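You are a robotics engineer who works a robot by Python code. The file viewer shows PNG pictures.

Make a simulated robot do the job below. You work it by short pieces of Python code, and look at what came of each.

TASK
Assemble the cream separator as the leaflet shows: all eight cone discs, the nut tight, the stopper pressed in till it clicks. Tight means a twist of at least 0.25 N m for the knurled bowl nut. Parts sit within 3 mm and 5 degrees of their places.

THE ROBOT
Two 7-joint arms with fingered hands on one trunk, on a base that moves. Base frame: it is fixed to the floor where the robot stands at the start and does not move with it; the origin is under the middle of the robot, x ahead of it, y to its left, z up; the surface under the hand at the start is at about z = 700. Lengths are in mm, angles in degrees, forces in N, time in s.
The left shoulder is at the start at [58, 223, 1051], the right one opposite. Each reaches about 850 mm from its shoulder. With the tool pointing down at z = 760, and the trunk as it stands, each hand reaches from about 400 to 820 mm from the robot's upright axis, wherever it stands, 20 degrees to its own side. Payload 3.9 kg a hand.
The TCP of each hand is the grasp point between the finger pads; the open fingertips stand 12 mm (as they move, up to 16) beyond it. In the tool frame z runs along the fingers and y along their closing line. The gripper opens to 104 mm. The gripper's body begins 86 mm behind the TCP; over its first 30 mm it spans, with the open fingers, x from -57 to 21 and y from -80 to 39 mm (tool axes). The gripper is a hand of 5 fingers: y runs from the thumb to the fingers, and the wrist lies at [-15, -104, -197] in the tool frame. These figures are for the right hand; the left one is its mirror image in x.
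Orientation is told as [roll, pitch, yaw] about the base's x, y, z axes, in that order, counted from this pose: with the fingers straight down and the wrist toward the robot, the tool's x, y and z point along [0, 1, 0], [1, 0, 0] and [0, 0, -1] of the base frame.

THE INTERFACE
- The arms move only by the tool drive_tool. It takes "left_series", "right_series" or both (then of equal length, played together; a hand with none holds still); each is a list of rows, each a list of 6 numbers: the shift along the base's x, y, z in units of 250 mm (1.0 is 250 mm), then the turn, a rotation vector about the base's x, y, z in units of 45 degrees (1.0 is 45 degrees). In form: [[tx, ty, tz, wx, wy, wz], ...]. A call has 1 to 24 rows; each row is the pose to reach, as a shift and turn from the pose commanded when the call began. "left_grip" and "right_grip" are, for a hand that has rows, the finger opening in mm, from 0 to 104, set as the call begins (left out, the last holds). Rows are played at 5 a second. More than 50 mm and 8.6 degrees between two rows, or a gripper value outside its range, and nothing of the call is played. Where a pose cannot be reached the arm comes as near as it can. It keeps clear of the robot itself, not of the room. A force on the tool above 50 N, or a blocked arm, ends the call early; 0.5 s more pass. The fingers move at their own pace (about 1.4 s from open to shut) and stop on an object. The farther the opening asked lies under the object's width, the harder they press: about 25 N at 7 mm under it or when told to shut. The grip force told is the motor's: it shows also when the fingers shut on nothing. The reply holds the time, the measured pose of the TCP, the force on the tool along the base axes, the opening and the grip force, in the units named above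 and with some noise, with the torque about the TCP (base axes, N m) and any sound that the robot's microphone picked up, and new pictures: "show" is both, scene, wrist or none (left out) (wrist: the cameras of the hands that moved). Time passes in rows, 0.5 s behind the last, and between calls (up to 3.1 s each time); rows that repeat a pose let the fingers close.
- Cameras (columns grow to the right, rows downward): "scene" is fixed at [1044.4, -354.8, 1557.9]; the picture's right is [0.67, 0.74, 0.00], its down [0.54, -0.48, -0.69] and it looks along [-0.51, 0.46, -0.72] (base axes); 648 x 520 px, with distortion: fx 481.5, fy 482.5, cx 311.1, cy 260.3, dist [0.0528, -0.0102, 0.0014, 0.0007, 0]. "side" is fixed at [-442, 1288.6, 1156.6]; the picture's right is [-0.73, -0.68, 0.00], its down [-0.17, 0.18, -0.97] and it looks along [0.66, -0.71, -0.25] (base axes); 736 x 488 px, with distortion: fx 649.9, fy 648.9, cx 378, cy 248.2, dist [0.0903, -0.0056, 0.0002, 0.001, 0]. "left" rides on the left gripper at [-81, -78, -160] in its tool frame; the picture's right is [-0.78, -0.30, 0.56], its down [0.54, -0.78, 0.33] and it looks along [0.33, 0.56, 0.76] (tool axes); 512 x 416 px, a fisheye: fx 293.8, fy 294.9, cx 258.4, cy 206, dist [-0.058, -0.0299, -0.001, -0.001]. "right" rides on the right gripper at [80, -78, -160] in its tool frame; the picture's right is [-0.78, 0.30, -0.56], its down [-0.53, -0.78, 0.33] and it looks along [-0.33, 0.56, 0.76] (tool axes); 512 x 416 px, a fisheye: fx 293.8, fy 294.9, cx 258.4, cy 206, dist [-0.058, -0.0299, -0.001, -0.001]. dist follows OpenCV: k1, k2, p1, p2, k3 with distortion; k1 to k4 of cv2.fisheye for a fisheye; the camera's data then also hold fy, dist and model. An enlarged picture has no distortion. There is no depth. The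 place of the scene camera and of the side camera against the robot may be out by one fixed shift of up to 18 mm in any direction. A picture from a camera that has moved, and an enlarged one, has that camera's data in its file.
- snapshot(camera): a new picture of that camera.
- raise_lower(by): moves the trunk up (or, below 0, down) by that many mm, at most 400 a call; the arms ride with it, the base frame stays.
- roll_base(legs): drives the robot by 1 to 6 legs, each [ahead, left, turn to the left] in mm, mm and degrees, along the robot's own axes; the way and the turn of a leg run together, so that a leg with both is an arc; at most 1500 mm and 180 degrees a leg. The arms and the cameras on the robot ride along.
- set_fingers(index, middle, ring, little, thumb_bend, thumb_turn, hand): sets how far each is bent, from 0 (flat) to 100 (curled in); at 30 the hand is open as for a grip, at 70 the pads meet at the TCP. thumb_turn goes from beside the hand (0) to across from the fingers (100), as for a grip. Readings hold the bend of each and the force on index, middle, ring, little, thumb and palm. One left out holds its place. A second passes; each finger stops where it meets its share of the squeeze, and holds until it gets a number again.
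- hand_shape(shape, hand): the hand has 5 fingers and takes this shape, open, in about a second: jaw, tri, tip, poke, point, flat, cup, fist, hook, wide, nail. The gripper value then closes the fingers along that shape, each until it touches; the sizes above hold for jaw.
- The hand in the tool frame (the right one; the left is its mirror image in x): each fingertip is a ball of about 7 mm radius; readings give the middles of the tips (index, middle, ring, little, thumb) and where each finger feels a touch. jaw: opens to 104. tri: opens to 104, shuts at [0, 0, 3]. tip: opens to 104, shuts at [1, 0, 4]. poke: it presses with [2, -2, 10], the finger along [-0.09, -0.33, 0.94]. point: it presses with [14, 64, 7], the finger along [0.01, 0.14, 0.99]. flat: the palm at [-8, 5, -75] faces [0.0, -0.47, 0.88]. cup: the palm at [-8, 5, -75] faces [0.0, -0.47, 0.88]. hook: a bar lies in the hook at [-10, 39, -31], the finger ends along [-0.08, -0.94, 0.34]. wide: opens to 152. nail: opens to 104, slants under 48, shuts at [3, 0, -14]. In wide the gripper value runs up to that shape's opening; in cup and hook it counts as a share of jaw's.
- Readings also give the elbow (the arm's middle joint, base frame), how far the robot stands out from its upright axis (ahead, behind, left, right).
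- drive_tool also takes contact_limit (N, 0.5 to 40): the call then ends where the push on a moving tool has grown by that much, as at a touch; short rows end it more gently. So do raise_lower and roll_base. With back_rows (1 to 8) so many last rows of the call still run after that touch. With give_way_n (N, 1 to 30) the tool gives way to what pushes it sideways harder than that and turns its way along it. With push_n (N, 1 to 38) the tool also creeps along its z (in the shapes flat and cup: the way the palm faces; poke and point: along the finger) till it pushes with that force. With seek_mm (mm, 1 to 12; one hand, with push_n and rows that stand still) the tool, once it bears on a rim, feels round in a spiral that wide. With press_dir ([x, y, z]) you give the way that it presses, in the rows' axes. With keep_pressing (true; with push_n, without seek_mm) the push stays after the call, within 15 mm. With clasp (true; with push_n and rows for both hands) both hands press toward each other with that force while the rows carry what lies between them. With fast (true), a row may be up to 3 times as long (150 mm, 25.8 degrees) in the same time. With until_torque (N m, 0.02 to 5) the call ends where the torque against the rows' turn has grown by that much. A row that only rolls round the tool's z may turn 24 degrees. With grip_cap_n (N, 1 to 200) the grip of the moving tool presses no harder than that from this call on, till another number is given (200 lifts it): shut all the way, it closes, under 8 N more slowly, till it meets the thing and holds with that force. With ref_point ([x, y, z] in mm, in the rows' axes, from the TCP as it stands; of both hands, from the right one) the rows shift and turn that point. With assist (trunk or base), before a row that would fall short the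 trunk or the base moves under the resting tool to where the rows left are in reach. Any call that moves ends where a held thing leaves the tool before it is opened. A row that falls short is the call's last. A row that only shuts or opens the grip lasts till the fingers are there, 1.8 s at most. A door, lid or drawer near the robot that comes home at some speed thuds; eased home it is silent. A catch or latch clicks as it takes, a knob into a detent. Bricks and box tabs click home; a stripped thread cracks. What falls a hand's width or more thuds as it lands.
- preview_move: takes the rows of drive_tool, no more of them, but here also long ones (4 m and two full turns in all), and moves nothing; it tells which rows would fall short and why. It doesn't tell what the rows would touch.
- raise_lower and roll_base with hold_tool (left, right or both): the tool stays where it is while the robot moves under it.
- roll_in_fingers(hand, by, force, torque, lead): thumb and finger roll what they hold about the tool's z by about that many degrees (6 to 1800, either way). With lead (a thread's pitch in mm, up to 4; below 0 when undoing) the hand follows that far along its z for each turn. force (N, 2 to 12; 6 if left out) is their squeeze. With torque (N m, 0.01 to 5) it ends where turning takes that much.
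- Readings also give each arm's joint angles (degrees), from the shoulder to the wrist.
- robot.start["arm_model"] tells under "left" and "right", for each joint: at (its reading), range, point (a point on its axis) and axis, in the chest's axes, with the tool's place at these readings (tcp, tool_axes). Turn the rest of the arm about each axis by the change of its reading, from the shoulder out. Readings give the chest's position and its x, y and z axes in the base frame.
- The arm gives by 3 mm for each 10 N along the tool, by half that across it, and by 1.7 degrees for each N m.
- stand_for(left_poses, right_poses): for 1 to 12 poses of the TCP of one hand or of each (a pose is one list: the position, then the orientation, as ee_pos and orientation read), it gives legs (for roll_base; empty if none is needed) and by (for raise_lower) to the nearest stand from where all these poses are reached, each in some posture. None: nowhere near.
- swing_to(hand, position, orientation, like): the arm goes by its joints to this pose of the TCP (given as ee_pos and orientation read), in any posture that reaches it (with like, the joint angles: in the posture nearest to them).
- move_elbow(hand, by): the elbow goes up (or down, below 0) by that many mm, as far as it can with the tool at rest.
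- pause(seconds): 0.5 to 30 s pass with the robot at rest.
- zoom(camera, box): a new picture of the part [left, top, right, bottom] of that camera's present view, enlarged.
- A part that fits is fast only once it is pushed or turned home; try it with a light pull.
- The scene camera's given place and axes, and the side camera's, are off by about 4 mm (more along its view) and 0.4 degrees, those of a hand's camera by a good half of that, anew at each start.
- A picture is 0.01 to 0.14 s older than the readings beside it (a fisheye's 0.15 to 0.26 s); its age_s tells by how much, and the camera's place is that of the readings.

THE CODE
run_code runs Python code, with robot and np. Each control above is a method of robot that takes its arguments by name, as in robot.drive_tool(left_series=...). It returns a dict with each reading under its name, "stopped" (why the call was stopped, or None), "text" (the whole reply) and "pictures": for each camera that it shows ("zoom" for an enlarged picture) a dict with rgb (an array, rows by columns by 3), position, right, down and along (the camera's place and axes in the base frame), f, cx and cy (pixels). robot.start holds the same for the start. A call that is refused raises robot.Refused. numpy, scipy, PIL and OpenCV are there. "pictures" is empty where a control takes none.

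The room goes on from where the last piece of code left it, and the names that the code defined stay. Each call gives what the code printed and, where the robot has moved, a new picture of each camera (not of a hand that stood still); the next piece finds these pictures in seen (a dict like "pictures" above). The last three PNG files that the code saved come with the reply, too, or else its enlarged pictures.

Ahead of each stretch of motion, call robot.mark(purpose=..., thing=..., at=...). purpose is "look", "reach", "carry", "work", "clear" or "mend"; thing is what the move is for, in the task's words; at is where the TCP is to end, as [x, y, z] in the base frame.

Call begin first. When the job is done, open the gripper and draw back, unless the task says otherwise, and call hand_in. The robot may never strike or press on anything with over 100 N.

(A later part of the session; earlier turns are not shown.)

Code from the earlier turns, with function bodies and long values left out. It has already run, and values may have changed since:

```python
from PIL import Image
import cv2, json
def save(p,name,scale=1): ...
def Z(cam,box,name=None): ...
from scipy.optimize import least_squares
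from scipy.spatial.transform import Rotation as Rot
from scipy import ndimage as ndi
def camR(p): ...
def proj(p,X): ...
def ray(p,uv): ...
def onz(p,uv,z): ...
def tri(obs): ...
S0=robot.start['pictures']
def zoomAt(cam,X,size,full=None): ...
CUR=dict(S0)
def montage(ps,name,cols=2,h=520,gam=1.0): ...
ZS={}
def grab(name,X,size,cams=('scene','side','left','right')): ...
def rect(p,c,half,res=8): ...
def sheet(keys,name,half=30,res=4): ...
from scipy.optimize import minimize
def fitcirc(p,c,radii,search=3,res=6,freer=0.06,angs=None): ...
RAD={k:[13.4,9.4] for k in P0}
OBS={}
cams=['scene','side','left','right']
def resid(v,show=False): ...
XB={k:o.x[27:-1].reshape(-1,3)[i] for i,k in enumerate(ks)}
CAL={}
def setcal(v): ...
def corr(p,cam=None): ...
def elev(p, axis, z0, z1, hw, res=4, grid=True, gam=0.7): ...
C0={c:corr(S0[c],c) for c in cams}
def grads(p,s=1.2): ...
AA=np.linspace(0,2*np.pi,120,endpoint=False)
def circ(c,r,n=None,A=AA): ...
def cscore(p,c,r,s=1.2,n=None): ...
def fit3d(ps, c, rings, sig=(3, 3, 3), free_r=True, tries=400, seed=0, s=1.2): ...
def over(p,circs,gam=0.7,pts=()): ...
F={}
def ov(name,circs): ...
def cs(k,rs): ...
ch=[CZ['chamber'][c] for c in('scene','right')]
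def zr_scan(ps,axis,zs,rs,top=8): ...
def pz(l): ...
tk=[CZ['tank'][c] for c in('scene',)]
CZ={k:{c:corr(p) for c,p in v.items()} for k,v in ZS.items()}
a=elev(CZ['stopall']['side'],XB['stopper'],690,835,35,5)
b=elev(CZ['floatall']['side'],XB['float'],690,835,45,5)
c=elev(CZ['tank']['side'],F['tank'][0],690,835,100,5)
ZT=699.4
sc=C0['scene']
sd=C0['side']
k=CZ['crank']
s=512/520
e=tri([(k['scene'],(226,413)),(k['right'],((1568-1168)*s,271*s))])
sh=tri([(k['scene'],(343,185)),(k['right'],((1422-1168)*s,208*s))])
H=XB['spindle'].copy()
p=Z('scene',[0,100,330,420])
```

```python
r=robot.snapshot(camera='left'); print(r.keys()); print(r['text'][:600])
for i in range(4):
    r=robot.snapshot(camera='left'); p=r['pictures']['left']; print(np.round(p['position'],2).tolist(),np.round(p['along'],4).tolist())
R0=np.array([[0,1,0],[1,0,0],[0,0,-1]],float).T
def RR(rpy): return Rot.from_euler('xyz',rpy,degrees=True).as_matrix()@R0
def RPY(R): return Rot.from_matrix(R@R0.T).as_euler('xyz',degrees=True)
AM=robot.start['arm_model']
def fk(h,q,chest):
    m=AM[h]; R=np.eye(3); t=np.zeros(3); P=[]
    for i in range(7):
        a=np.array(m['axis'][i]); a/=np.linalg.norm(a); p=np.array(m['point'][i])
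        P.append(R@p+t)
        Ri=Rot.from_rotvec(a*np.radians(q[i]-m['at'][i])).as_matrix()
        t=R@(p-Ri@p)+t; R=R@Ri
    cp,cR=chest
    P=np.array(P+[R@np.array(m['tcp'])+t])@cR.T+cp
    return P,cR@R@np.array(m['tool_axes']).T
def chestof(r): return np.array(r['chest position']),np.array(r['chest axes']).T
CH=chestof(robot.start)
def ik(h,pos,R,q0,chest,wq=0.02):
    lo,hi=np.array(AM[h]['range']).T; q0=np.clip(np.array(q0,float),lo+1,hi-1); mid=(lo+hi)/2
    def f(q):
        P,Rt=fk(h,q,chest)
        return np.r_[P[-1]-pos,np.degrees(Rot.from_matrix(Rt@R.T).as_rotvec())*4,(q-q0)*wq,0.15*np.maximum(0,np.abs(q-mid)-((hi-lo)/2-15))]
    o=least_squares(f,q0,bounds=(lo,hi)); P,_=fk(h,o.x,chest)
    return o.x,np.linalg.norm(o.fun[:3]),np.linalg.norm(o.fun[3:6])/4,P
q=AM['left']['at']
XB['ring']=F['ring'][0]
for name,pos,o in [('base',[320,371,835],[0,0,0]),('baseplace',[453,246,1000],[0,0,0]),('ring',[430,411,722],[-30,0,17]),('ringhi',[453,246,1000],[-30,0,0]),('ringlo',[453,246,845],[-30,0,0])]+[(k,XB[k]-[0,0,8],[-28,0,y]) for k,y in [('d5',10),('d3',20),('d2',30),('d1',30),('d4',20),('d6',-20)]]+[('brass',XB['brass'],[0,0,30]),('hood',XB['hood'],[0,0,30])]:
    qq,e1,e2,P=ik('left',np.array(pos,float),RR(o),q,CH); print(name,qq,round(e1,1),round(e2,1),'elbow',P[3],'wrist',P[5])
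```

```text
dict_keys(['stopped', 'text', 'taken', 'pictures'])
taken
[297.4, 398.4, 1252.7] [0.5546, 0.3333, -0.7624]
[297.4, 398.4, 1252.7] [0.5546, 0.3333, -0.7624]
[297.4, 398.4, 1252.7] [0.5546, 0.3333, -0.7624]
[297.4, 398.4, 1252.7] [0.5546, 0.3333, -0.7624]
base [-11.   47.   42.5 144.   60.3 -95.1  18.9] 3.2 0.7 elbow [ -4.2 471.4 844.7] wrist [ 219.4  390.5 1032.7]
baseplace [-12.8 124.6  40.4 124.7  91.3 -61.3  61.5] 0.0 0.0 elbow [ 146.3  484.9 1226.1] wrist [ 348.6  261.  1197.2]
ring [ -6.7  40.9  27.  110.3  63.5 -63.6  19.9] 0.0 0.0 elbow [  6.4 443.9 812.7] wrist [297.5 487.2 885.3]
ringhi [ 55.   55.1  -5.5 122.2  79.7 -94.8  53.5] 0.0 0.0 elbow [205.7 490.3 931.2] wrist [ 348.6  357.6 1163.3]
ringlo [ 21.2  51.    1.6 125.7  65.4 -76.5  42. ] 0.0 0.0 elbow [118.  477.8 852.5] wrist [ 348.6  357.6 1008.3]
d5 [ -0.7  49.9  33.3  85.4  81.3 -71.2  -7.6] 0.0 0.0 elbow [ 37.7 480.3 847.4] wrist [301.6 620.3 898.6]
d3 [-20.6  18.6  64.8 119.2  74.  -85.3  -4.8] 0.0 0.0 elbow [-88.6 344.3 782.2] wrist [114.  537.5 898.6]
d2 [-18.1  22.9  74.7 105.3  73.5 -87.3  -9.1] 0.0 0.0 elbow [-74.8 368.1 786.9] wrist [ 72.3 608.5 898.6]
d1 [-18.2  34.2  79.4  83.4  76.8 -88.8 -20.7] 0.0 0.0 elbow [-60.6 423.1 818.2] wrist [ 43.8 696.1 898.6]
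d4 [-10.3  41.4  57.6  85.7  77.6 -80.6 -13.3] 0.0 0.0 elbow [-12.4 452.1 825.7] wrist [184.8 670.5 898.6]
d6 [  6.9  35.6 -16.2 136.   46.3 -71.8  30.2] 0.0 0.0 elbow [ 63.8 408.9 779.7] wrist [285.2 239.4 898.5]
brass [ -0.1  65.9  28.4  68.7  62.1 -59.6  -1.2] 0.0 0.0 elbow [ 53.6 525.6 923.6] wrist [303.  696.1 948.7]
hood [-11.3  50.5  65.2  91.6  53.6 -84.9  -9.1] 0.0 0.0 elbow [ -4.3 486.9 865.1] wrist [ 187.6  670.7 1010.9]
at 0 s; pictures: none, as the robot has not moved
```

```python
def margin(h,q):
    lo,hi=np.array(AM[h]['range']).T; return np.min(np.minimum(q-lo,hi-q))
QN={'left':[15,55,10,110,70,-75,20],'right':[15,55,-10,110,-70,75,-20]}
def chestat(dz=0,xy=(0,0),hd=0,base=None):
    cp,cR=base or CH; Rz=Rot.from_euler('z',hd,degrees=True).as_matrix()
    return Rz@cp+[xy[0],xy[1],dz],Rz@cR
def scan(h,name,pos,roll,yaws,chest,pitch=0):
    s=''
    for y in yaws:
        qq,e1,e2,P=ik(h,np.array(pos,float),RR([roll,pitch,y]),QN[h],chest)
        s+=' | %d: '%y+('X%d'%e1 if e1>1.5 or e2>1 else 'm%d e%d ez%d'%(margin(h,qq),qq[3],P[3][2]))
    print(name,s)
print(AM['right']['at'])
for dz in(0,100):
    print('dz',dz); c=chestat(dz)
    for name,pos,roll in [('base',[320,371,835],0),('baseplace',[453,246,1005],0),('ring',[430,411,722],-30),('hi',[453,246,1030],-30),('lo',[453,246,845],-30)]+[(k,XB[k]-[0,0,8],-28) for k in ['d5','d3','d2','d1','d4']]+[('brass',XB['brass'],0),('hood',XB['hood'],0)]:
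        scan('left',name,pos,roll,[-60,-30,0,20,40,60],c)
print(robot.stand_for(right_poses=[[907,-33,730,28,0,10],[805,286,730,28,0,35],[803,390,708,0,0,40],[453,246,1020,28,0,60]])['text'])
```

```text
[117.15, 4.94, -74.37, 102.49, -106.67, 106.96, -87.6]
dz 0
base  | -60: m14 e123 ez858 | -30: m9 e134 ez839 | 0: X3 | 20: X16 | 40: X21 | 60: X14
baseplace  | -60: m13 e107 ez980 | -30: m13 e118 ez986 | 0: m11 e124 ez1040 | 20: m9 e124 ez1098 | 40: m8 e121 ez1164 | 60: m9 e115 ez1221
ring  | -60: m13 e62 ez889 | -30: m25 e81 ez841 | 0: m43 e100 ez824 | 20: m32 e111 ez805 | 40: m22 e121 ez771 | 60: m16 e127 ez744
hi  | -60: m11 e84 ez1010 | -30: m14 e102 ez955 | 0: m14 e119 ez944 | 20: m14 e128 ez973 | 40: m10 e133 ez1037 | 60: m7 e133 ez1126
lo  | -60: m14 e90 ez881 | -30: m27 e108 ez851 | 0: m18 e125 ez840 | 20: m8 e135 ez808 | 40: m3 e140 ez805 | 60: m3 e140 ez930
d5  | -60: m5 e20 ez957 | -30: m16 e53 ez884 | 0: m36 e78 ez851 | 20: m46 e92 ez831 | 40: m39 e104 ez807 | 60: m31 e112 ez776
d3  | -60: m13 e88 ez914 | -30: m14 e96 ez842 | 0: m25 e109 ez807 | 20: m24 e119 ez802 | 40: m15 e128 ez795 | 60: m6 e137 ez773
d2  | -60: m11 e66 ez969 | -30: m13 e74 ez897 | 0: m17 e88 ez826 | 20: m28 e99 ez811 | 40: m33 e110 ez802 | 60: m22 e121 ez786
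d1  | -60: m3 e29 ez986 | -30: m11 e40 ez958 | 0: m14 e61 ez872 | 20: m24 e76 ez840 | 40: m35 e90 ez820 | 60: m41 e102 ez804
d4  | -60: m2 e22 ez966 | -30: m14 e47 ez919 | 0: m24 e71 ez853 | 20: m35 e85 ez828 | 40: m44 e98 ez810 | 60: m34 e109 ez785
brass  | -60: X30 | -30: X5 | 0: m44 e49 ez928 | 20: m52 e63 ez918 | 40: m52 e72 ez913 | 60: m45 e75 ez912
hood  | -60: m9 e32 ez1014 | -30: m14 e57 ez933 | 0: m24 e76 ez887 | 20: m29 e87 ez872 | 40: m30 e95 ez863 | 60: m25 e99 ez858
dz 100
base  | -60: m24 e119 ez942 | -30: m13 e130 ez940 | 0: m4 e139 ez929 | 20: m0 e143 ez913 | 40: X4 | 60: m1 e142 ez1047
baseplace  | -60: m14 e113 ez993 | -30: m16 e124 ez995 | 0: m12 e131 ez1043 | 20: m9 e131 ez1108 | 40: m8 e128 ez1184 | 60: m9 e122 ez1246
ring  | -60: m14 e45 ez949 | -30: m31 e67 ez915 | 0: m54 e87 ez902 | 20: m44 e99 ez893 | 40: m35 e108 ez856 | 60: m30 e113 ez830
hi  | -60: m13 e90 ez1036 | -30: m19 e108 ez986 | 0: m18 e125 ez985 | 20: m8 e135 ez964 | 40: m3 e140 ez1033 | 60: m3 e140 ez1139
lo  | -60: m14 e84 ez928 | -30: m35 e102 ez917 | 0: m24 e119 ez903 | 20: m15 e128 ez867 | 40: m10 e133 ez840 | 60: m10 e133 ez830
d5  | -60: X14 | -30: m22 e33 ez969 | 0: m44 e65 ez926 | 20: m58 e80 ez914 | 40: m51 e92 ez895 | 60: m43 e100 ez856
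d3  | -60: m14 e75 ez958 | -30: m22 e84 ez922 | 0: m38 e97 ez906 | 20: m36 e107 ez906 | 40: m27 e116 ez906 | 60: m20 e123 ez878
d2  | -60: m13 e51 ez1006 | -30: m15 e60 ez949 | 0: m29 e76 ez919 | 20: m41 e87 ez907 | 40: m37 e99 ez904 | 60: m34 e109 ez891
d1  | -60: X11 | -30: X2 | 0: m24 e45 ez961 | 20: m35 e63 ez931 | 40: m42 e78 ez913 | 60: m38 e91 ez905
d4  | -60: X13 | -30: m16 e22 ez993 | 0: m34 e57 ez940 | 20: m47 e73 ez917 | 40: m48 e87 ez905 | 60: m46 e97 ez879
brass  | -60: X41 | -30: X17 | 0: m32 e34 ez998 | 20: m50 e52 ez988 | 40: m60 e62 ez989 | 60: m58 e66 ez978
hood  | -60: m11 e15 ez1065 | -30: m24 e50 ez1004 | 0: m39 e71 ez968 | 20: m46 e82 ez959 | 40: m47 e90 ez951 | 60: m41 e94 ez940
legs: [[150.0, 150.0, 0.0], [0.0, 0.0, 30.0]]
by: -100.0
at 0 s; pictures: scene, side
```

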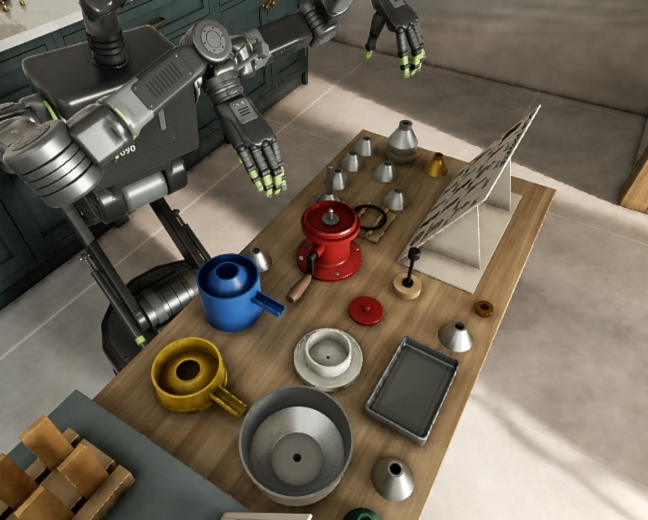

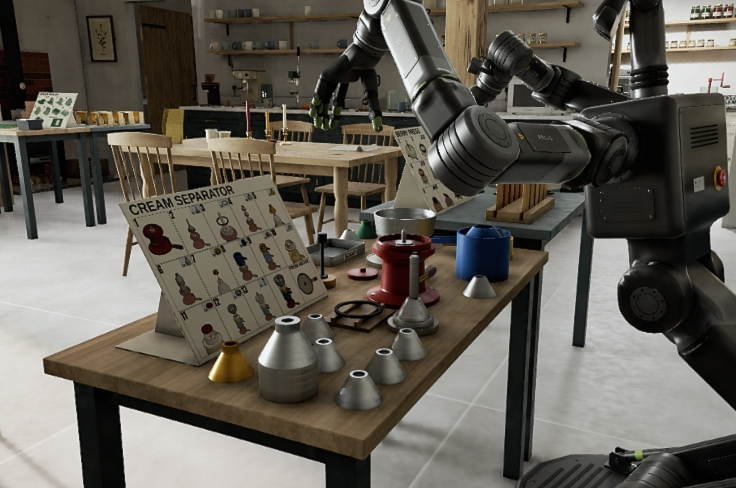

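```python
LAST=robot.start
CMD={h:[np.array(LAST[h+'_ee_pos'],float),RR([0,0,0])] for h in('left','right')}
def meas(h,r=None):
    r=r or LAST; return np.array(r[h+'_ee_pos'],float),RR(r[h+'_orientation'])
def rep(r,hs):
    s='t=%.1f stopped=%s'%(r['time'],r['stopped'])
    for h in hs:
        s+='\n %s pos %s rpy %s (cmd %s %s) F %s T %s w %s gf %s\n   ff %s q %s elbow %s'%(h,r[h+'_ee_pos'],r[h+'_orientation'],CMD[h][0],RPY(CMD[h][1]),r[h+'_force'],r[h+'_wrist_torque'],r[h+'_grip_width'],r[h+'_finger_force'],r[h+'_finger forces'],r[h+'_joint angles'],r[h+'_elbow'])
    known=('time','left_','right_','trunk','robot x','stands out','chest')
    ex=[l for l in r['text'].split('\n') if not l.startswith(known)]
    print(s+'\n chest %s'%r['chest position'],ex)
def note(r,hs=('left',),quiet=False):
    global LAST
    LAST=r
    if not quiet: rep(r,hs)
    return r
def densify(start,wps,blend=40):
    # polyline in (pos, rotation) with rounded corners -> dense samples
    P=[np.array(start[0],float)]+[np.array(w[0],float) for w in wps]
    Rs=[start[1]]
    for w in wps: Rs.append(Rs[-1] if w[1] is None else (RR(w[1]) if np.ndim(w[1])==1 else np.array(w[1])))
    def at(i,t):
        dv=Rot.from_matrix(Rs[i+1]@Rs[i].T).as_rotvec()
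        return P[i]+(P[i+1]-P[i])*t, Rot.from_rotvec(dv*t).as_matrix()@Rs[i]
    n=len(P)-1; L=[max(np.linalg.norm(P[i+1]-P[i]),np.degrees(Rot.from_matrix(Rs[i+1]@Rs[i].T).magnitude())*3,1e-6) for i in range(n)]
    b=[0]+[min(wps[i-1][2] if len(wps[i-1])>2 else blend,L[i-1]*0.49,L[i]*0.49) for i in range(1,n)]+[0]
    out=[]
    for i in range(n):
        t0,t1=b[i]/L[i],1-b[i+1]/L[i]
        for t in np.linspace(t0,t1,max(3,int(L[i]/3))): out.append(at(i,t))
        if i<n-1 and b[i+1]>0:
            A=at(i,t1); C=at(i+1,b[i+1]/L[i+1]); B=(P[i+1],Rs[i+1])
            va=Rot.from_matrix(A[1]@B[1].T).as_rotvec(); vc=Rot.from_matrix(C[1]@B[1].T).as_rotvec()
            for t in np.linspace(0,1,16)[1:-1]:
                out.append(((1-t)**2*A[0]+2*t*(1-t)*B[0]+t*t*C[0],Rot.from_rotvec((1-t)**2*va+t*t*vc).as_matrix()@B[1]))
    return out
def plan(start,wps,v=40,w=7,acc=12,v0=None,v1=None,blend=40,n=None):
    D=densify(start,wps,blend)
    ds=np.array([0]+[max(np.linalg.norm(D[i+1][0]-D[i][0]),np.degrees(Rot.from_matrix(D[i+1][1]@D[i][1].T).magnitude())*v/w,1e-6) for i in range(len(D)-1)])
    s=np.cumsum(ds); T=s[-1]; v0=min(v,v0 or 4); v1=min(v,v1 or 3)
    ss=np.linspace(0,T,600); sp=np.minimum(v,np.minimum(np.sqrt(v0**2+2*acc*ss),np.sqrt(v1**2+2*acc*(T-ss))))
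    tt=np.r_[0,np.cumsum(np.diff(ss)/((sp[1:]+sp[:-1])/2))]
    N=n or max(1,int(np.ceil(tt[-1]))); out=[]
    for k in range(1,N+1):
        sk=np.interp(tt[-1]*k/N,tt,ss); j=min(max(np.searchsorted(s,sk),1),len(s)-1); f=np.clip((sk-s[j-1])/(s[j]-s[j-1]),0,1)
        dv=Rot.from_matrix(D[j][1]@D[j-1][1].T).as_rotvec()
        out.append((D[j-1][0]+(D[j][0]-D[j-1][0])*f,Rot.from_rotvec(dv*f).as_matrix()@D[j-1][1]))
    return out
def torows(start,poses):
    return [[float(x) for x in np.r_[(p-start[0])/250,np.degrees(Rot.from_matrix(R@start[1].T).as_rotvec())/45]] for p,R in poses]
def play(paths,grips=None,quiet=False,**kw):
    N=max(len(p) for p in paths.values()); paths={h:p+[p[-1]]*(N-len(p)) for h,p in paths.items()}
    nch=int(np.ceil(N/24)); step=int(np.ceil(N/nch))
    for i in range(0,N,step):
        a={h+'_series':torows(CMD[h],p[i:i+step]) for h,p in paths.items()}
        if grips and i==0: a.update({h+'_grip':float(g) for h,g in grips.items() if g is not None})
        r=robot.drive_tool(**a,**kw)
        for h,p in paths.items():
            if r['stopped'] or 'push_n' in kw or 'give_way_n' in kw: CMD[h]=list(meas(h,r))
            else: CMD[h]=list(p[i:i+step][-1])
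        if r['stopped']: break
    return note(r,list(paths),quiet)
def move(h,wps,grip=None,v=40,w=7,acc=12,v0=None,v1=None,blend=40,hold=0,quiet=False,**kw):
    p=plan(CMD[h],wps,v,w,acc,v0,v1,blend); p+=[p[-1]]*hold
    return play({h:p},{h:grip},quiet,**kw)
def grip(h,g,n=1,**kw): return play({h:[tuple(CMD[h])]*n},{h:g},**kw)
def pv(h,wps,start=None):
    p=plan(start or CMD[h],wps); 
    if start is not None: p=[tuple(start)]+p
    idx=np.unique(np.linspace(0,len(p)-1,min(24,len(p))).round().astype(int))
    print(robot.preview_move(**{h+'_series':torows(CMD[h],[p[i] for i in idx])})['text'])
def tips(h,r=None):
    r=r or LAST; p,R=meas(h,r); return np.array(r[h+'_fingertips'])@R.T+p
B=XB['basetop']
wp=[([B[0],B[1],940],[0,0,-45]),([B[0],B[1],875],None)]
pv('left',wp+[([B[0],B[1],825],None),([B[0],B[1],1005],None),([453,246,1010],None),([453,246,953],None)])
robot.mark(purpose='reach',thing='bowl base',at=[float(B[0]),float(B[1]),825.])
r=note(robot.hand_shape(shape='tri',hand='left')); print(r['left_fingertips'],r['left_bend'])
r=move('left',wp,grip=56); print(r['left_fingertips'],r['left_bend'])
```

```text
every row is in reach
left fingertips at the last pose, as now bent (base frame): [[488.0, 200.0, 951.0], [501.0, 212.0, 950.0], [513.0, 223.0, 954.0], [522.0, 236.0, 973.0], [409.0, 287.0, 952.0]]
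t=0.9 stopped=None
 left pos [377.4, 477.2, 1092.7] rpy [-0.2, 0.1, -0.1] (cmd [ 377.4  477.1 1092.6] [0. 0. 0.]) F [-0.7, -0.1, 0.5] T [0.01, 0.02, 0.03] w 102.2 gf 0.1
   ff [0.0, 0.1, 0.0, 0.0, 0.1, 0.0] q [27.6, 91.8, 29.2, 104.3, 94.2, -99.5, 15.4] elbow [69.1, 550.6, 1074.5]
 chest [19.0, 2.2, 1055.9] []
[[-7.9, 58.2, 3.1], [8.6, 58.9, 3.8], [24.9, -7.7, -49.4], [36.5, -8.1, -54.6], [0.9, -59.1, 1.2]] [31.0, 30.0, 92.0, 92.0, 30.0, 97.0]
t=4.2 stopped=None
 left pos [317.1, 370.8, 876.9] rpy [0.1, 0.1, -45.1] (cmd [319.7 371.1 875. ] [  0.   0. -45.]) F [-0.6, -0.1, 0.2] T [-0.01, 0.01, 0.03] w 55.2 gf 0.0
   ff [0.0, 0.1, 0.1, 0.1, 0.1, 0.0] q [-3.0, 54.6, 45.0, 129.8, 93.4, -98.9, -21.2] elbow [32.2, 499.5, 875.3]
 chest [19.3, 2.1, 1057.2] ["left joints allow a turn about the tool's z of: [90.0, -40.0]"]
[[-9.4, 34.6, 3.6], [9.0, 35.1, 4.4], [24.9, -6.8, -55.1], [36.2, -7.9, -62.1], [-0.1, -36.2, 2.8]] [49.0, 49.0, 95.0, 96.0, 49.0, 100.0]
at 4 s; pictures: scene, left, side
```

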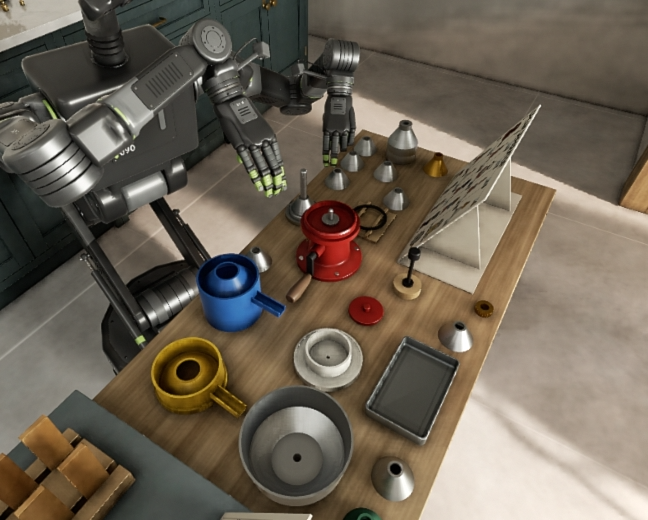

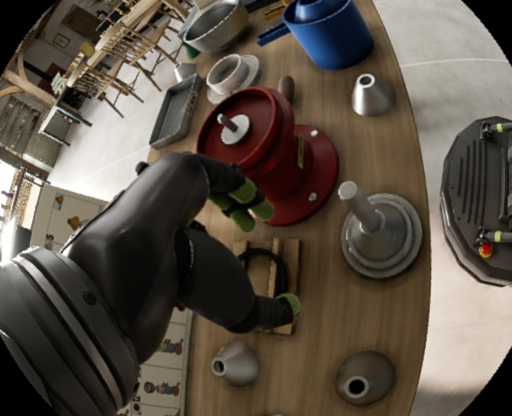

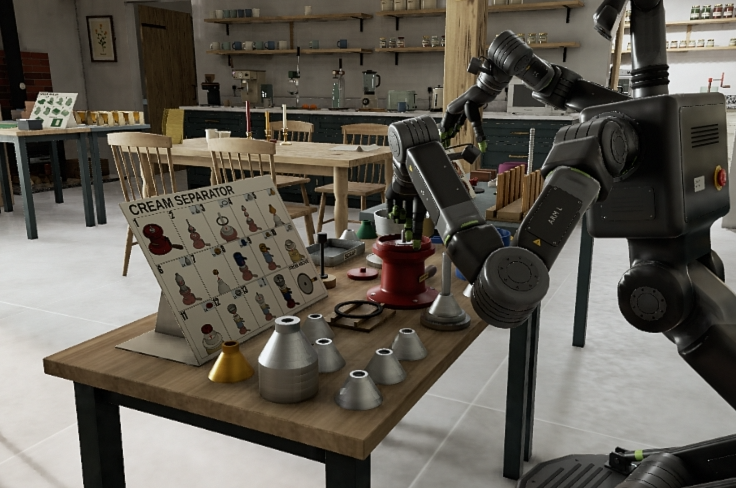

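```python
print(LAST['text'][-600:])
CUR.update(seen)
print(tri([(corr(seen['scene'],'scene'),(304,170)),(corr(seen['left'],'left'),(347,190))]))
d=np.abs(seen['scene']['rgb'].astype(int)-S0['scene']['rgb'].astype(int)).max(2)
d2=np.abs(seen['side']['rgb'].astype(int)-S0['side']['rgb'].astype(int)).max(2)
montage([np.dstack([np.clip(d*3,0,255).astype(np.uint8)]*3),np.dstack([np.clip(d2*3,0,255).astype(np.uint8)]*3)],'a.png')
montage([zoomAt(c,[290,330,800],260) for c in('scene','side','left')]+[zoomAt('side',[300,400,950],400)],'b.png',gam=0.65)
```

```text
30.0, 97.0]
right_finger forces: [0.1, 0.0, 0.0, 0.0, 0.1, 0.1]
right_fingertips: [[5.9, 57.9, 2.7], [-11.1, 59.3, 4.5], [-28.8, 58.8, 0.1], [-43.1, 56.7, -20.4], [0.0, -58.7, 1.9]]
right_joint angles: [117.0, 4.9, -74.5, 102.4, -106.7, 106.9, -87.7]
right_elbow: [370.2, -230.5, 1154.6]
left joints allow a turn about the tool's z of: [90.0, -40.0]
trunk travel left (down, up): [-175.0, 216.0]
robot x, y, heading: [-1.6, -0.2, 0.2]
stands out: [506.0, 424.0, 571.0, 292.0]
chest position: [19.3, 2.1, 1057.2]
chest axes: [[0.9861, -0.0004, -0.1661], [0.0, 1.0, -0.0021], [0.1661, 0.0021, 0.9861]]
(array([291.2, 306. , 845.2]), array([2.1, 2.1]))
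at 4 s; pictures: a.png, b.png
```

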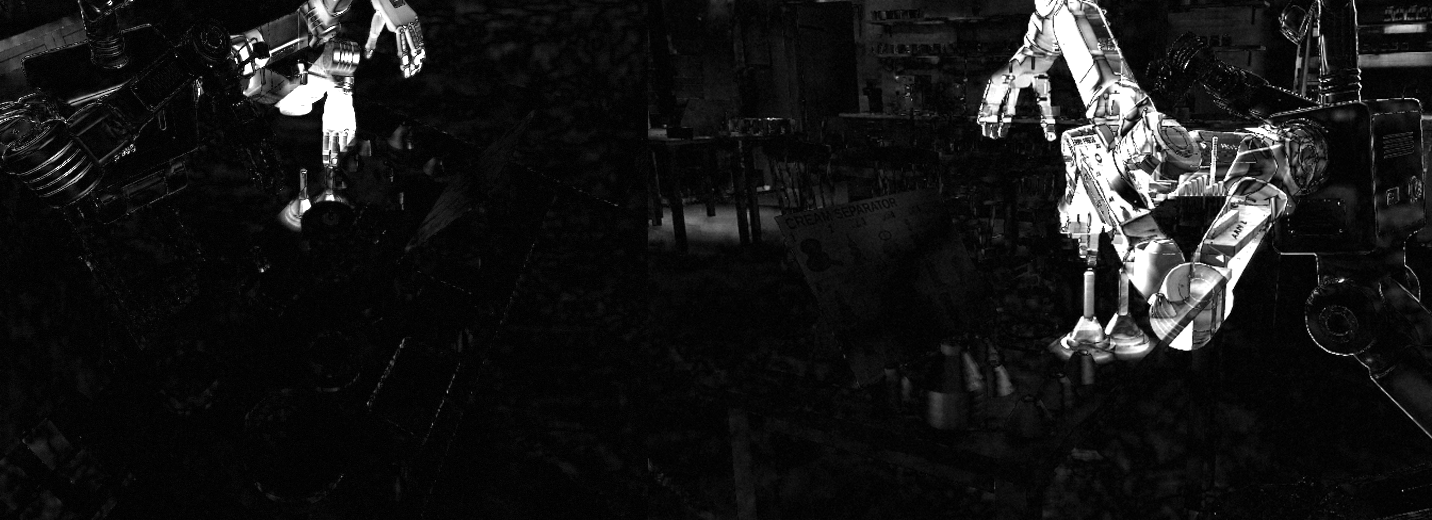

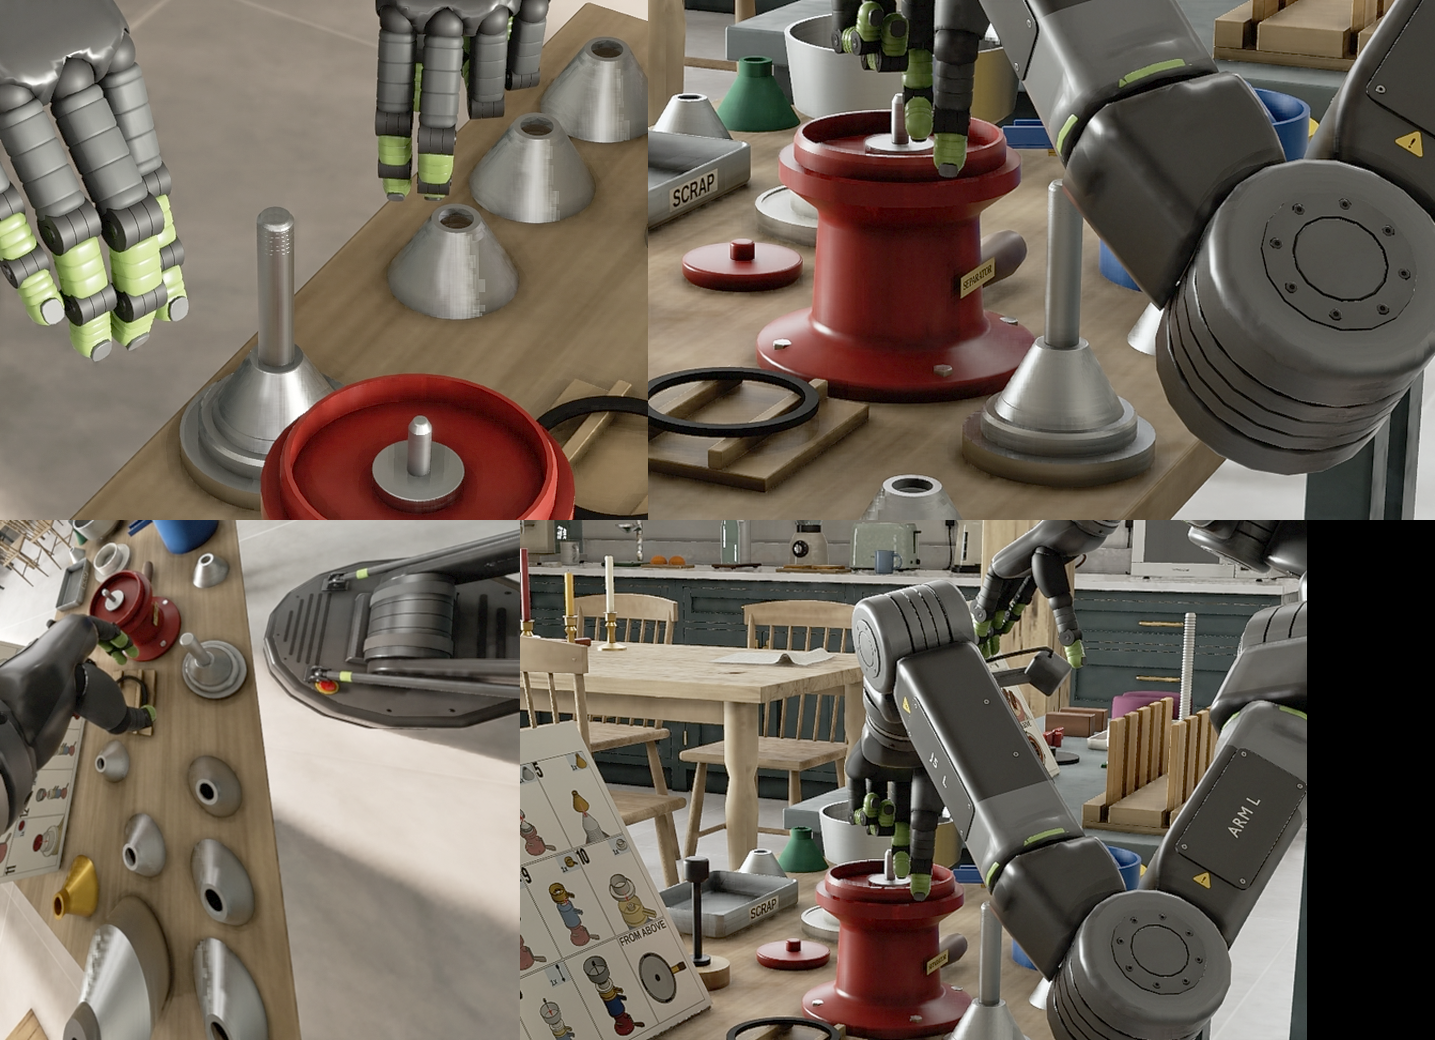

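```python
# camera-in-tool from the start readings
CIT={}
for h in('left','right'):
    p,R=meas(h,robot.start); CIT[h]=(R.T@(S0[h]['position']-p),camR(S0[h])@R)
    print(h,CIT[h][0],np.round(CIT[h][1],3).tolist())
def tcp_from_cam(h,p):
    R=camR(p).T@CIT[h][1]; return np.array(p['position'])-R@CIT[h][0],R
def now(h):
    p=robot.snapshot(camera=h)['pictures'][h]; CUR[h]=p; t,R=tcp_from_cam(h,p); return t,R
t,R=now('left'); print(t,np.round(RPY(R),2).tolist())
t,R=now('right'); print(t,np.round(RPY(R),2).tolist())
# general bundle
XB['plat']=np.array([453.4,246.2,827.2]); RAD['plat']=[20.1]; RAD.update({k:[13.5,9.5] for k in XB if k[0]=='d' or k=='brass'}); RAD['hood']=[19,9.5]; RAD['nut']=[19,9.5]
VIEWS=[]
for c in cams:
    ob={k:(lambda d:d/np.linalg.norm(d))(camR(S0[c])@(q-S0[c]['position'])) for (k,cc),q in OBS.items() if cc==c and k not in('basetop',)}
    VIEWS.append(dict(cam=c,pos=np.array(S0[c]['position']),R=camR(S0[c]),ob=ob))
def obs_circle(zp,k,search=3):
    pc=corr(zp); cc,r,s=fitcirc(pc,XB[k],RAD[k],search,freer=0.03)
    d=camR(pc)@(cc-pc['position']); return d/np.linalg.norm(d),cc,r,s
for i,c in enumerate(cams):
    d,cc,r,s=obs_circle(ZS['spindle'][c],'plat',1.2); print(c,cc,r,s)
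    if c!='side': VIEWS[i]['ob']['plat']=d
def addview(cam,keys,search=3,show=None):
    now(cam); p=CUR[cam]; ob={}; ims=[]
    for k in keys:
        zp=zoomAt(cam,XB[k],max(2*max(RAD[k])+30,0.24*np.linalg.norm(XB[k]-p['position'])))
        d,cc,r,s=obs_circle(zp,k,search); print(k,np.round(cc-XB[k],2)[:2].tolist(),np.round(r,2).tolist(),round(s,2)); ob[k]=d
        ims.append(over(corr(zp),[(cc,x) for x in r]))
    VIEWS.append(dict(cam=cam,pos=np.array(p['position']),R=camR(p),ob=ob))
    if show: montage(ims,show,cols=4,h=300)
addview('left',['d3','d5','d6','plat','d2'],4,'a.png')
```

```text
left [ -79.4  -80.1 -159.7] [[-0.775, -0.294, 0.559], [0.534, -0.778, 0.332], [0.337, 0.555, 0.76]]
right [  82.7  -78.3 -159.4] [[-0.776, 0.298, -0.556], [-0.536, -0.775, 0.333], [-0.332, 0.557, 0.761]]
[317.9 369.1 877.4] [-0.11, 0.14, -45.21]
[ 430.3   75.7 1027.2] [-0.15, 0.14, -0.01]
scene [453.7 246.1 827.2] [20.1] 2.2489267206914683
side [453.9 245.5 827.2] [20.] 1.9032997672751395
left [453.4 246.3 827.2] [20.] 3.056047307909175
right [453.  246.2 827.2] [20.1] 3.0738339742026914
d3 [-1.74, -1.36] [13.53, 9.52] 4.51
d5 [-0.77, -0.76] [13.56, 9.52] 4.06
d6 [-0.93, -3.18] [13.57, 9.48] 5.65
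plat [-0.19, -2.66] [20.12] 2.78
Traceback (most recent call last):
  File "code20", line 33, in <module>
    addview('left',['d3','d5','d6','plat','d2'],4,'a.png')
    ~~~~~~~^^^^^^^^^^^^^^^^^^^^^^^^^^^^^^^^^^^^^^^^^^^^^^^
  File "code20", line 28, in addview
    zp=zoomAt(cam,XB[k],max(2*max(RAD[k])+30,0.24*np.linalg.norm(XB[k]-p['position'])))
  File "code7", line 10, in zoomAt
    p=robot.zoom(camera=cam,box=box)['pictures']['zoom']; p['cam']=cam
      ~~~~~~~~~~^^^^^^^^^^^^^^^^^^^^
Refused: 421 is not a number from 0 to 416
at 4 s; pictures: 136_zoom.png, 137_zoom.png, 138_zoom.png
```

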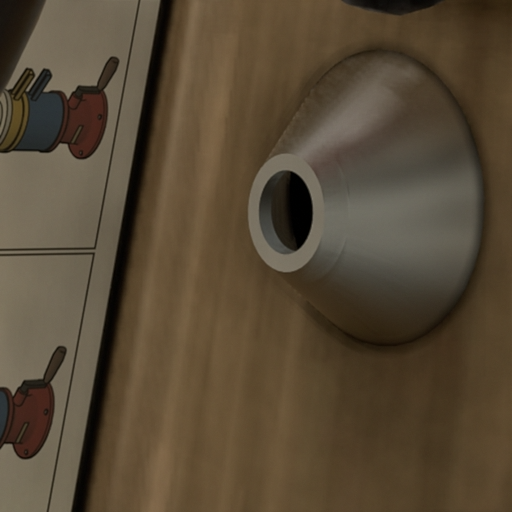

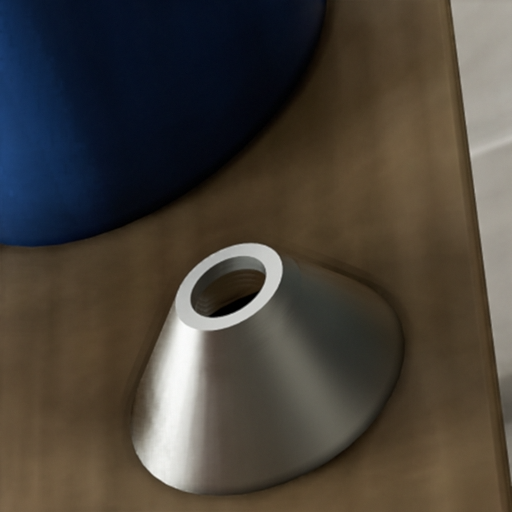

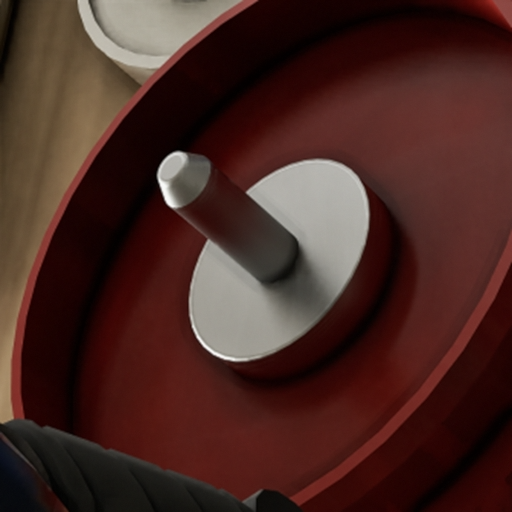

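```python
addview('left',['d3','d5','d6','plat'],4)
def runBA(sp=0.4,sr=0.08):
    global BAx
    keys=sorted({k for v in VIEWS for k in v['ob']}); hv=[i for i,v in enumerate(VIEWS) if v['cam'] in('left','right')]
    def un(x): return x[:3],x[3:27].reshape(4,6),x[27:27+6*len(hv)].reshape(-1,6),x[27+6*len(hv):-1].reshape(-1,3),x[-1]
    def f(x):
        sh,cp,pn,X,zd=un(x); Rr=[sh/9]
        for j in range(4):
            s=(4,0.4) if j<2 else (2.3,0.25); Rr+=[cp[j,:3]/s[0],cp[j,3:]/s[1]]
        Rr+=[(pn[:,:3]/sp).ravel(),(pn[:,3:]/sr).ravel()]
        for i,v in enumerate(VIEWS):
            j=cams.index(v['cam']); e=cp[j]+(pn[hv.index(i)] if i in hv else 0)
            o=v['pos']+v['R'].T@e[:3]+(sh if j<2 else 0); Rw=v['R'].T@Rot.from_rotvec(np.radians(e[3:])).as_matrix()
            for k,d in v['ob'].items():
                dd=Rw@d; q=X[keys.index(k)]-o; Rr.append((q-dd*(q@dd))/(0.5 if k in('spindle','stopper','float') else 0.15))
        Rr.append(np.array([(X[i,2]-zd)/0.1 for i,k in enumerate(keys) if k[0]=='d']))
        return np.concatenate(Rr)
    x0=np.r_[np.zeros(27+6*len(hv)),np.array([XB[k] for k in keys]).ravel(),XB['d1'][2]]
    o=least_squares(f,x0); sh,cp,pn,X,zd=un(o.x)
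    for j,c in enumerate(cams): CAL[c]=(cp[j,:3]+(camR(S0[c])@sh if j<2 else 0),np.radians(cp[j,3:]))
    A=np.array([XB[k] for k in keys]); ca,cb=A.mean(0),X.mean(0); Rg,_=Rot.align_vectors(X-cb,A-ca)
    print('cost',o.cost,'moved',np.round(cb-ca,2).tolist(),np.round(np.degrees(Rg.as_rotvec()),3).tolist()); print(np.round(cp,2).tolist()); print(np.round(pn,2).tolist())
    for k in XB:
        XB[k]=X[keys.index(k)].copy() if k in keys else Rg.apply(XB[k]-ca)+cb
    return o
for k in('blue','yellow','cham','tank'): XB[k]=F[k][0].copy()
o=runBA()
for k,v in XB.items(): print(k,v)
ZT=XB['d1'][2]-40
ps=[corr(zoomAt(c,[291,306,750],200)) for c in('scene','side','left')]
f=fit3d(ps,[291,306,ZT+12],[(0,50),(10,40),(48,13.5),(133,7)],sig=(2,2,0.5),free_r=False); print(f)
B=f[0]
montage([over(p,[(B+[0,0,dz],r) for dz,r in[(0,50),(10,40),(48,13.5),(133,7)]]) for p in ps],'a.png',cols=3)
r=robot.preview_move(left_series=[[0,0,0,0,0,0]]); print(r.keys(),r['text'])
```

```text
d3 [-1.74, -1.36] [13.54, 9.52] 4.45
d5 [-0.78, -0.76] [13.55, 9.52] 4.03
d6 [-0.92, -3.18] [13.57, 9.48] 5.66
plat [-0.18, -2.66] [20.12] 2.82
cost 10.40309951806504 moved [-3.22, 1.33, 0.82] [0.001, -0.003, 0.031]
[[1.32, -2.91, 2.64, -0.18, 0.1, -0.3], [0.75, -0.72, 1.58, 0.35, 0.2, -0.24], [-1.21, 3.14, -1.79, -0.08, 0.04, -0.03], [-1.55, 0.95, -0.05, -0.21, 0.01, -0.03]]
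[[-0.07, -0.12, -0.46, -0.0, -0.03, -0.0], [-0.05, 0.03, -0.0, -0.02, 0.0, -0.0], [0.03, 0.21, 0.41, -0.01, 0.03, 0.0]]
d1 [184.3 657.3 740.3]
d2 [212.8 570.  740.3]
d3 [245.4 474.9 740.3]
d4 [316.1 607.6 740.3]
d5 [419.6 535.3 740.3]
d6 [344.3 105.9 740.3]
d7 [801.3 287.5 740.3]
d8 [903.1 -30.3 740.3]
brass [397.6 736.  752.2]
hood [282.5 710.6 814.4]
basetop [316.5 372.4 845.2]
spindle [450.4 247.8 855.8]
stopper [645.4 312.2 827.7]
float [629.7 191.8 723.1]
nut [799.6 391.4 714.4]
ring [426.7 412.5 723.4]
plat [450.3 247.9 827.7]
blue [423.5 -21.6 811. ]
yellow [ 516.8 -189.1  756.5]
cham [662.8  44.5 745.2]
tank [ 773.2 -134.2  794.6]
(array([288.1, 307.7, 712.3]), np.float64(0.0), np.float64(2.7))
dict_keys(['stopped', 'text', 'every row is in reach', 'left fingertips at the last pose, as now bent (base frame)', 'pictures']) every row is in reach
left fingertips at the last pose, as now bent (base frame): [[336.0, 340.0, 872.0], [349.0, 352.0, 872.0], [330.0, 393.0, 931.0], [338.0, 402.0, 938.0], [292.0, 396.0, 873.0]]
at 4 s; pictures: scene, side, a.png
```

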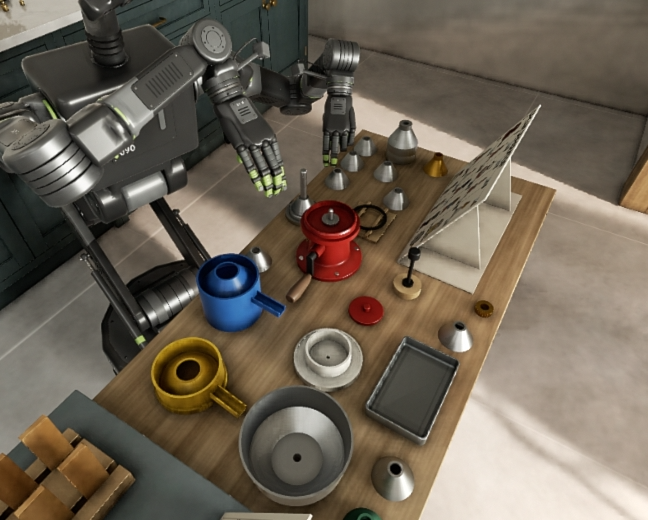

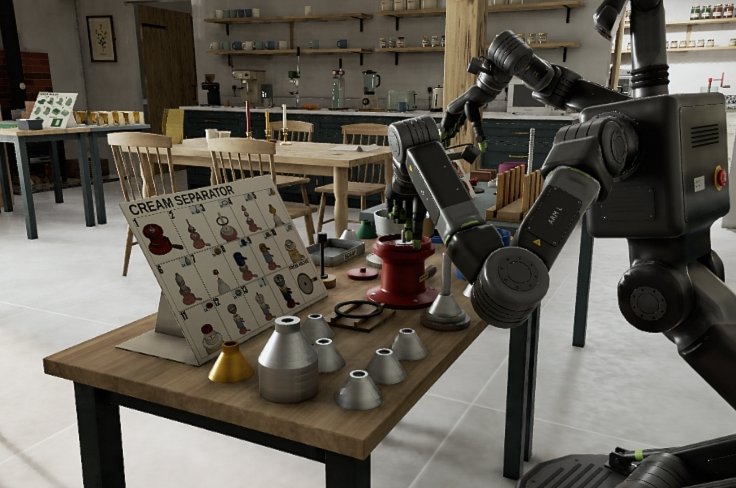

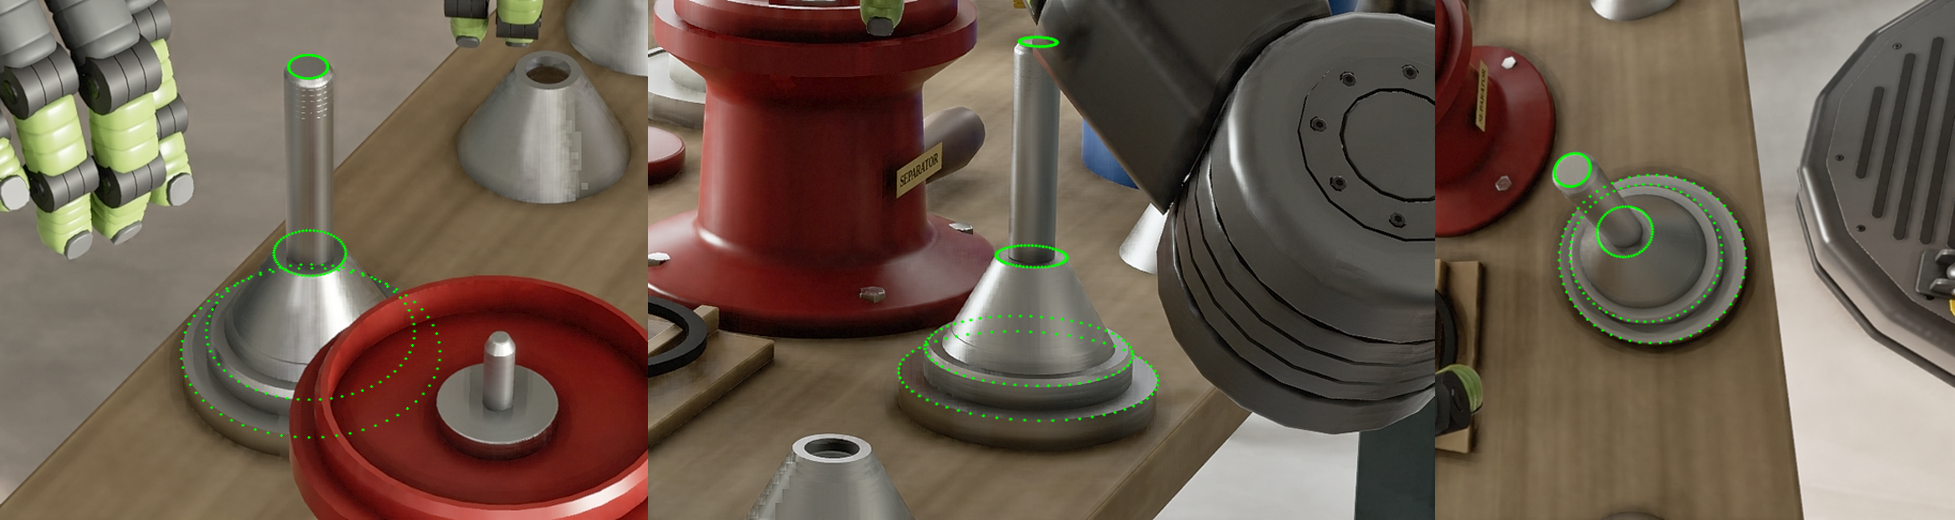

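```python
def drawballs(p,C,r=7,gam=0.65):
    im=(255*(p['rgb']/255.)**gam).astype(np.uint8).copy()
    for c in C:
        d=c-p['position']; d/=np.linalg.norm(d)
        for q in proj(p,circ(c,r,d))[::4]:
            if np.all(np.abs(q)<5000): cv2.circle(im,(int(q[0]*8),int(q[1]*8)),7,(255,0,255),-1,cv2.LINE_AA,3)
    return im
TL=tips('left'); TR=tips('right')
montage([drawballs(corr(zoomAt(c,[317,371,885],130)),TL) for c in('scene','side','left')]+[drawballs(corr(zoomAt(c,[430,60,1030],170)),TR) for c in('scene','side','right')],'a.png',cols=3)
print(TL)
```

```text
[[334.9 339.7 873.2]
 [348.3 352.3 872.5]
 [329.9 393.1 932.1]
 [337.2 401.8 939.1]
 [291.5 396.4 874.2]]
at 4 s; pictures: a.png
```

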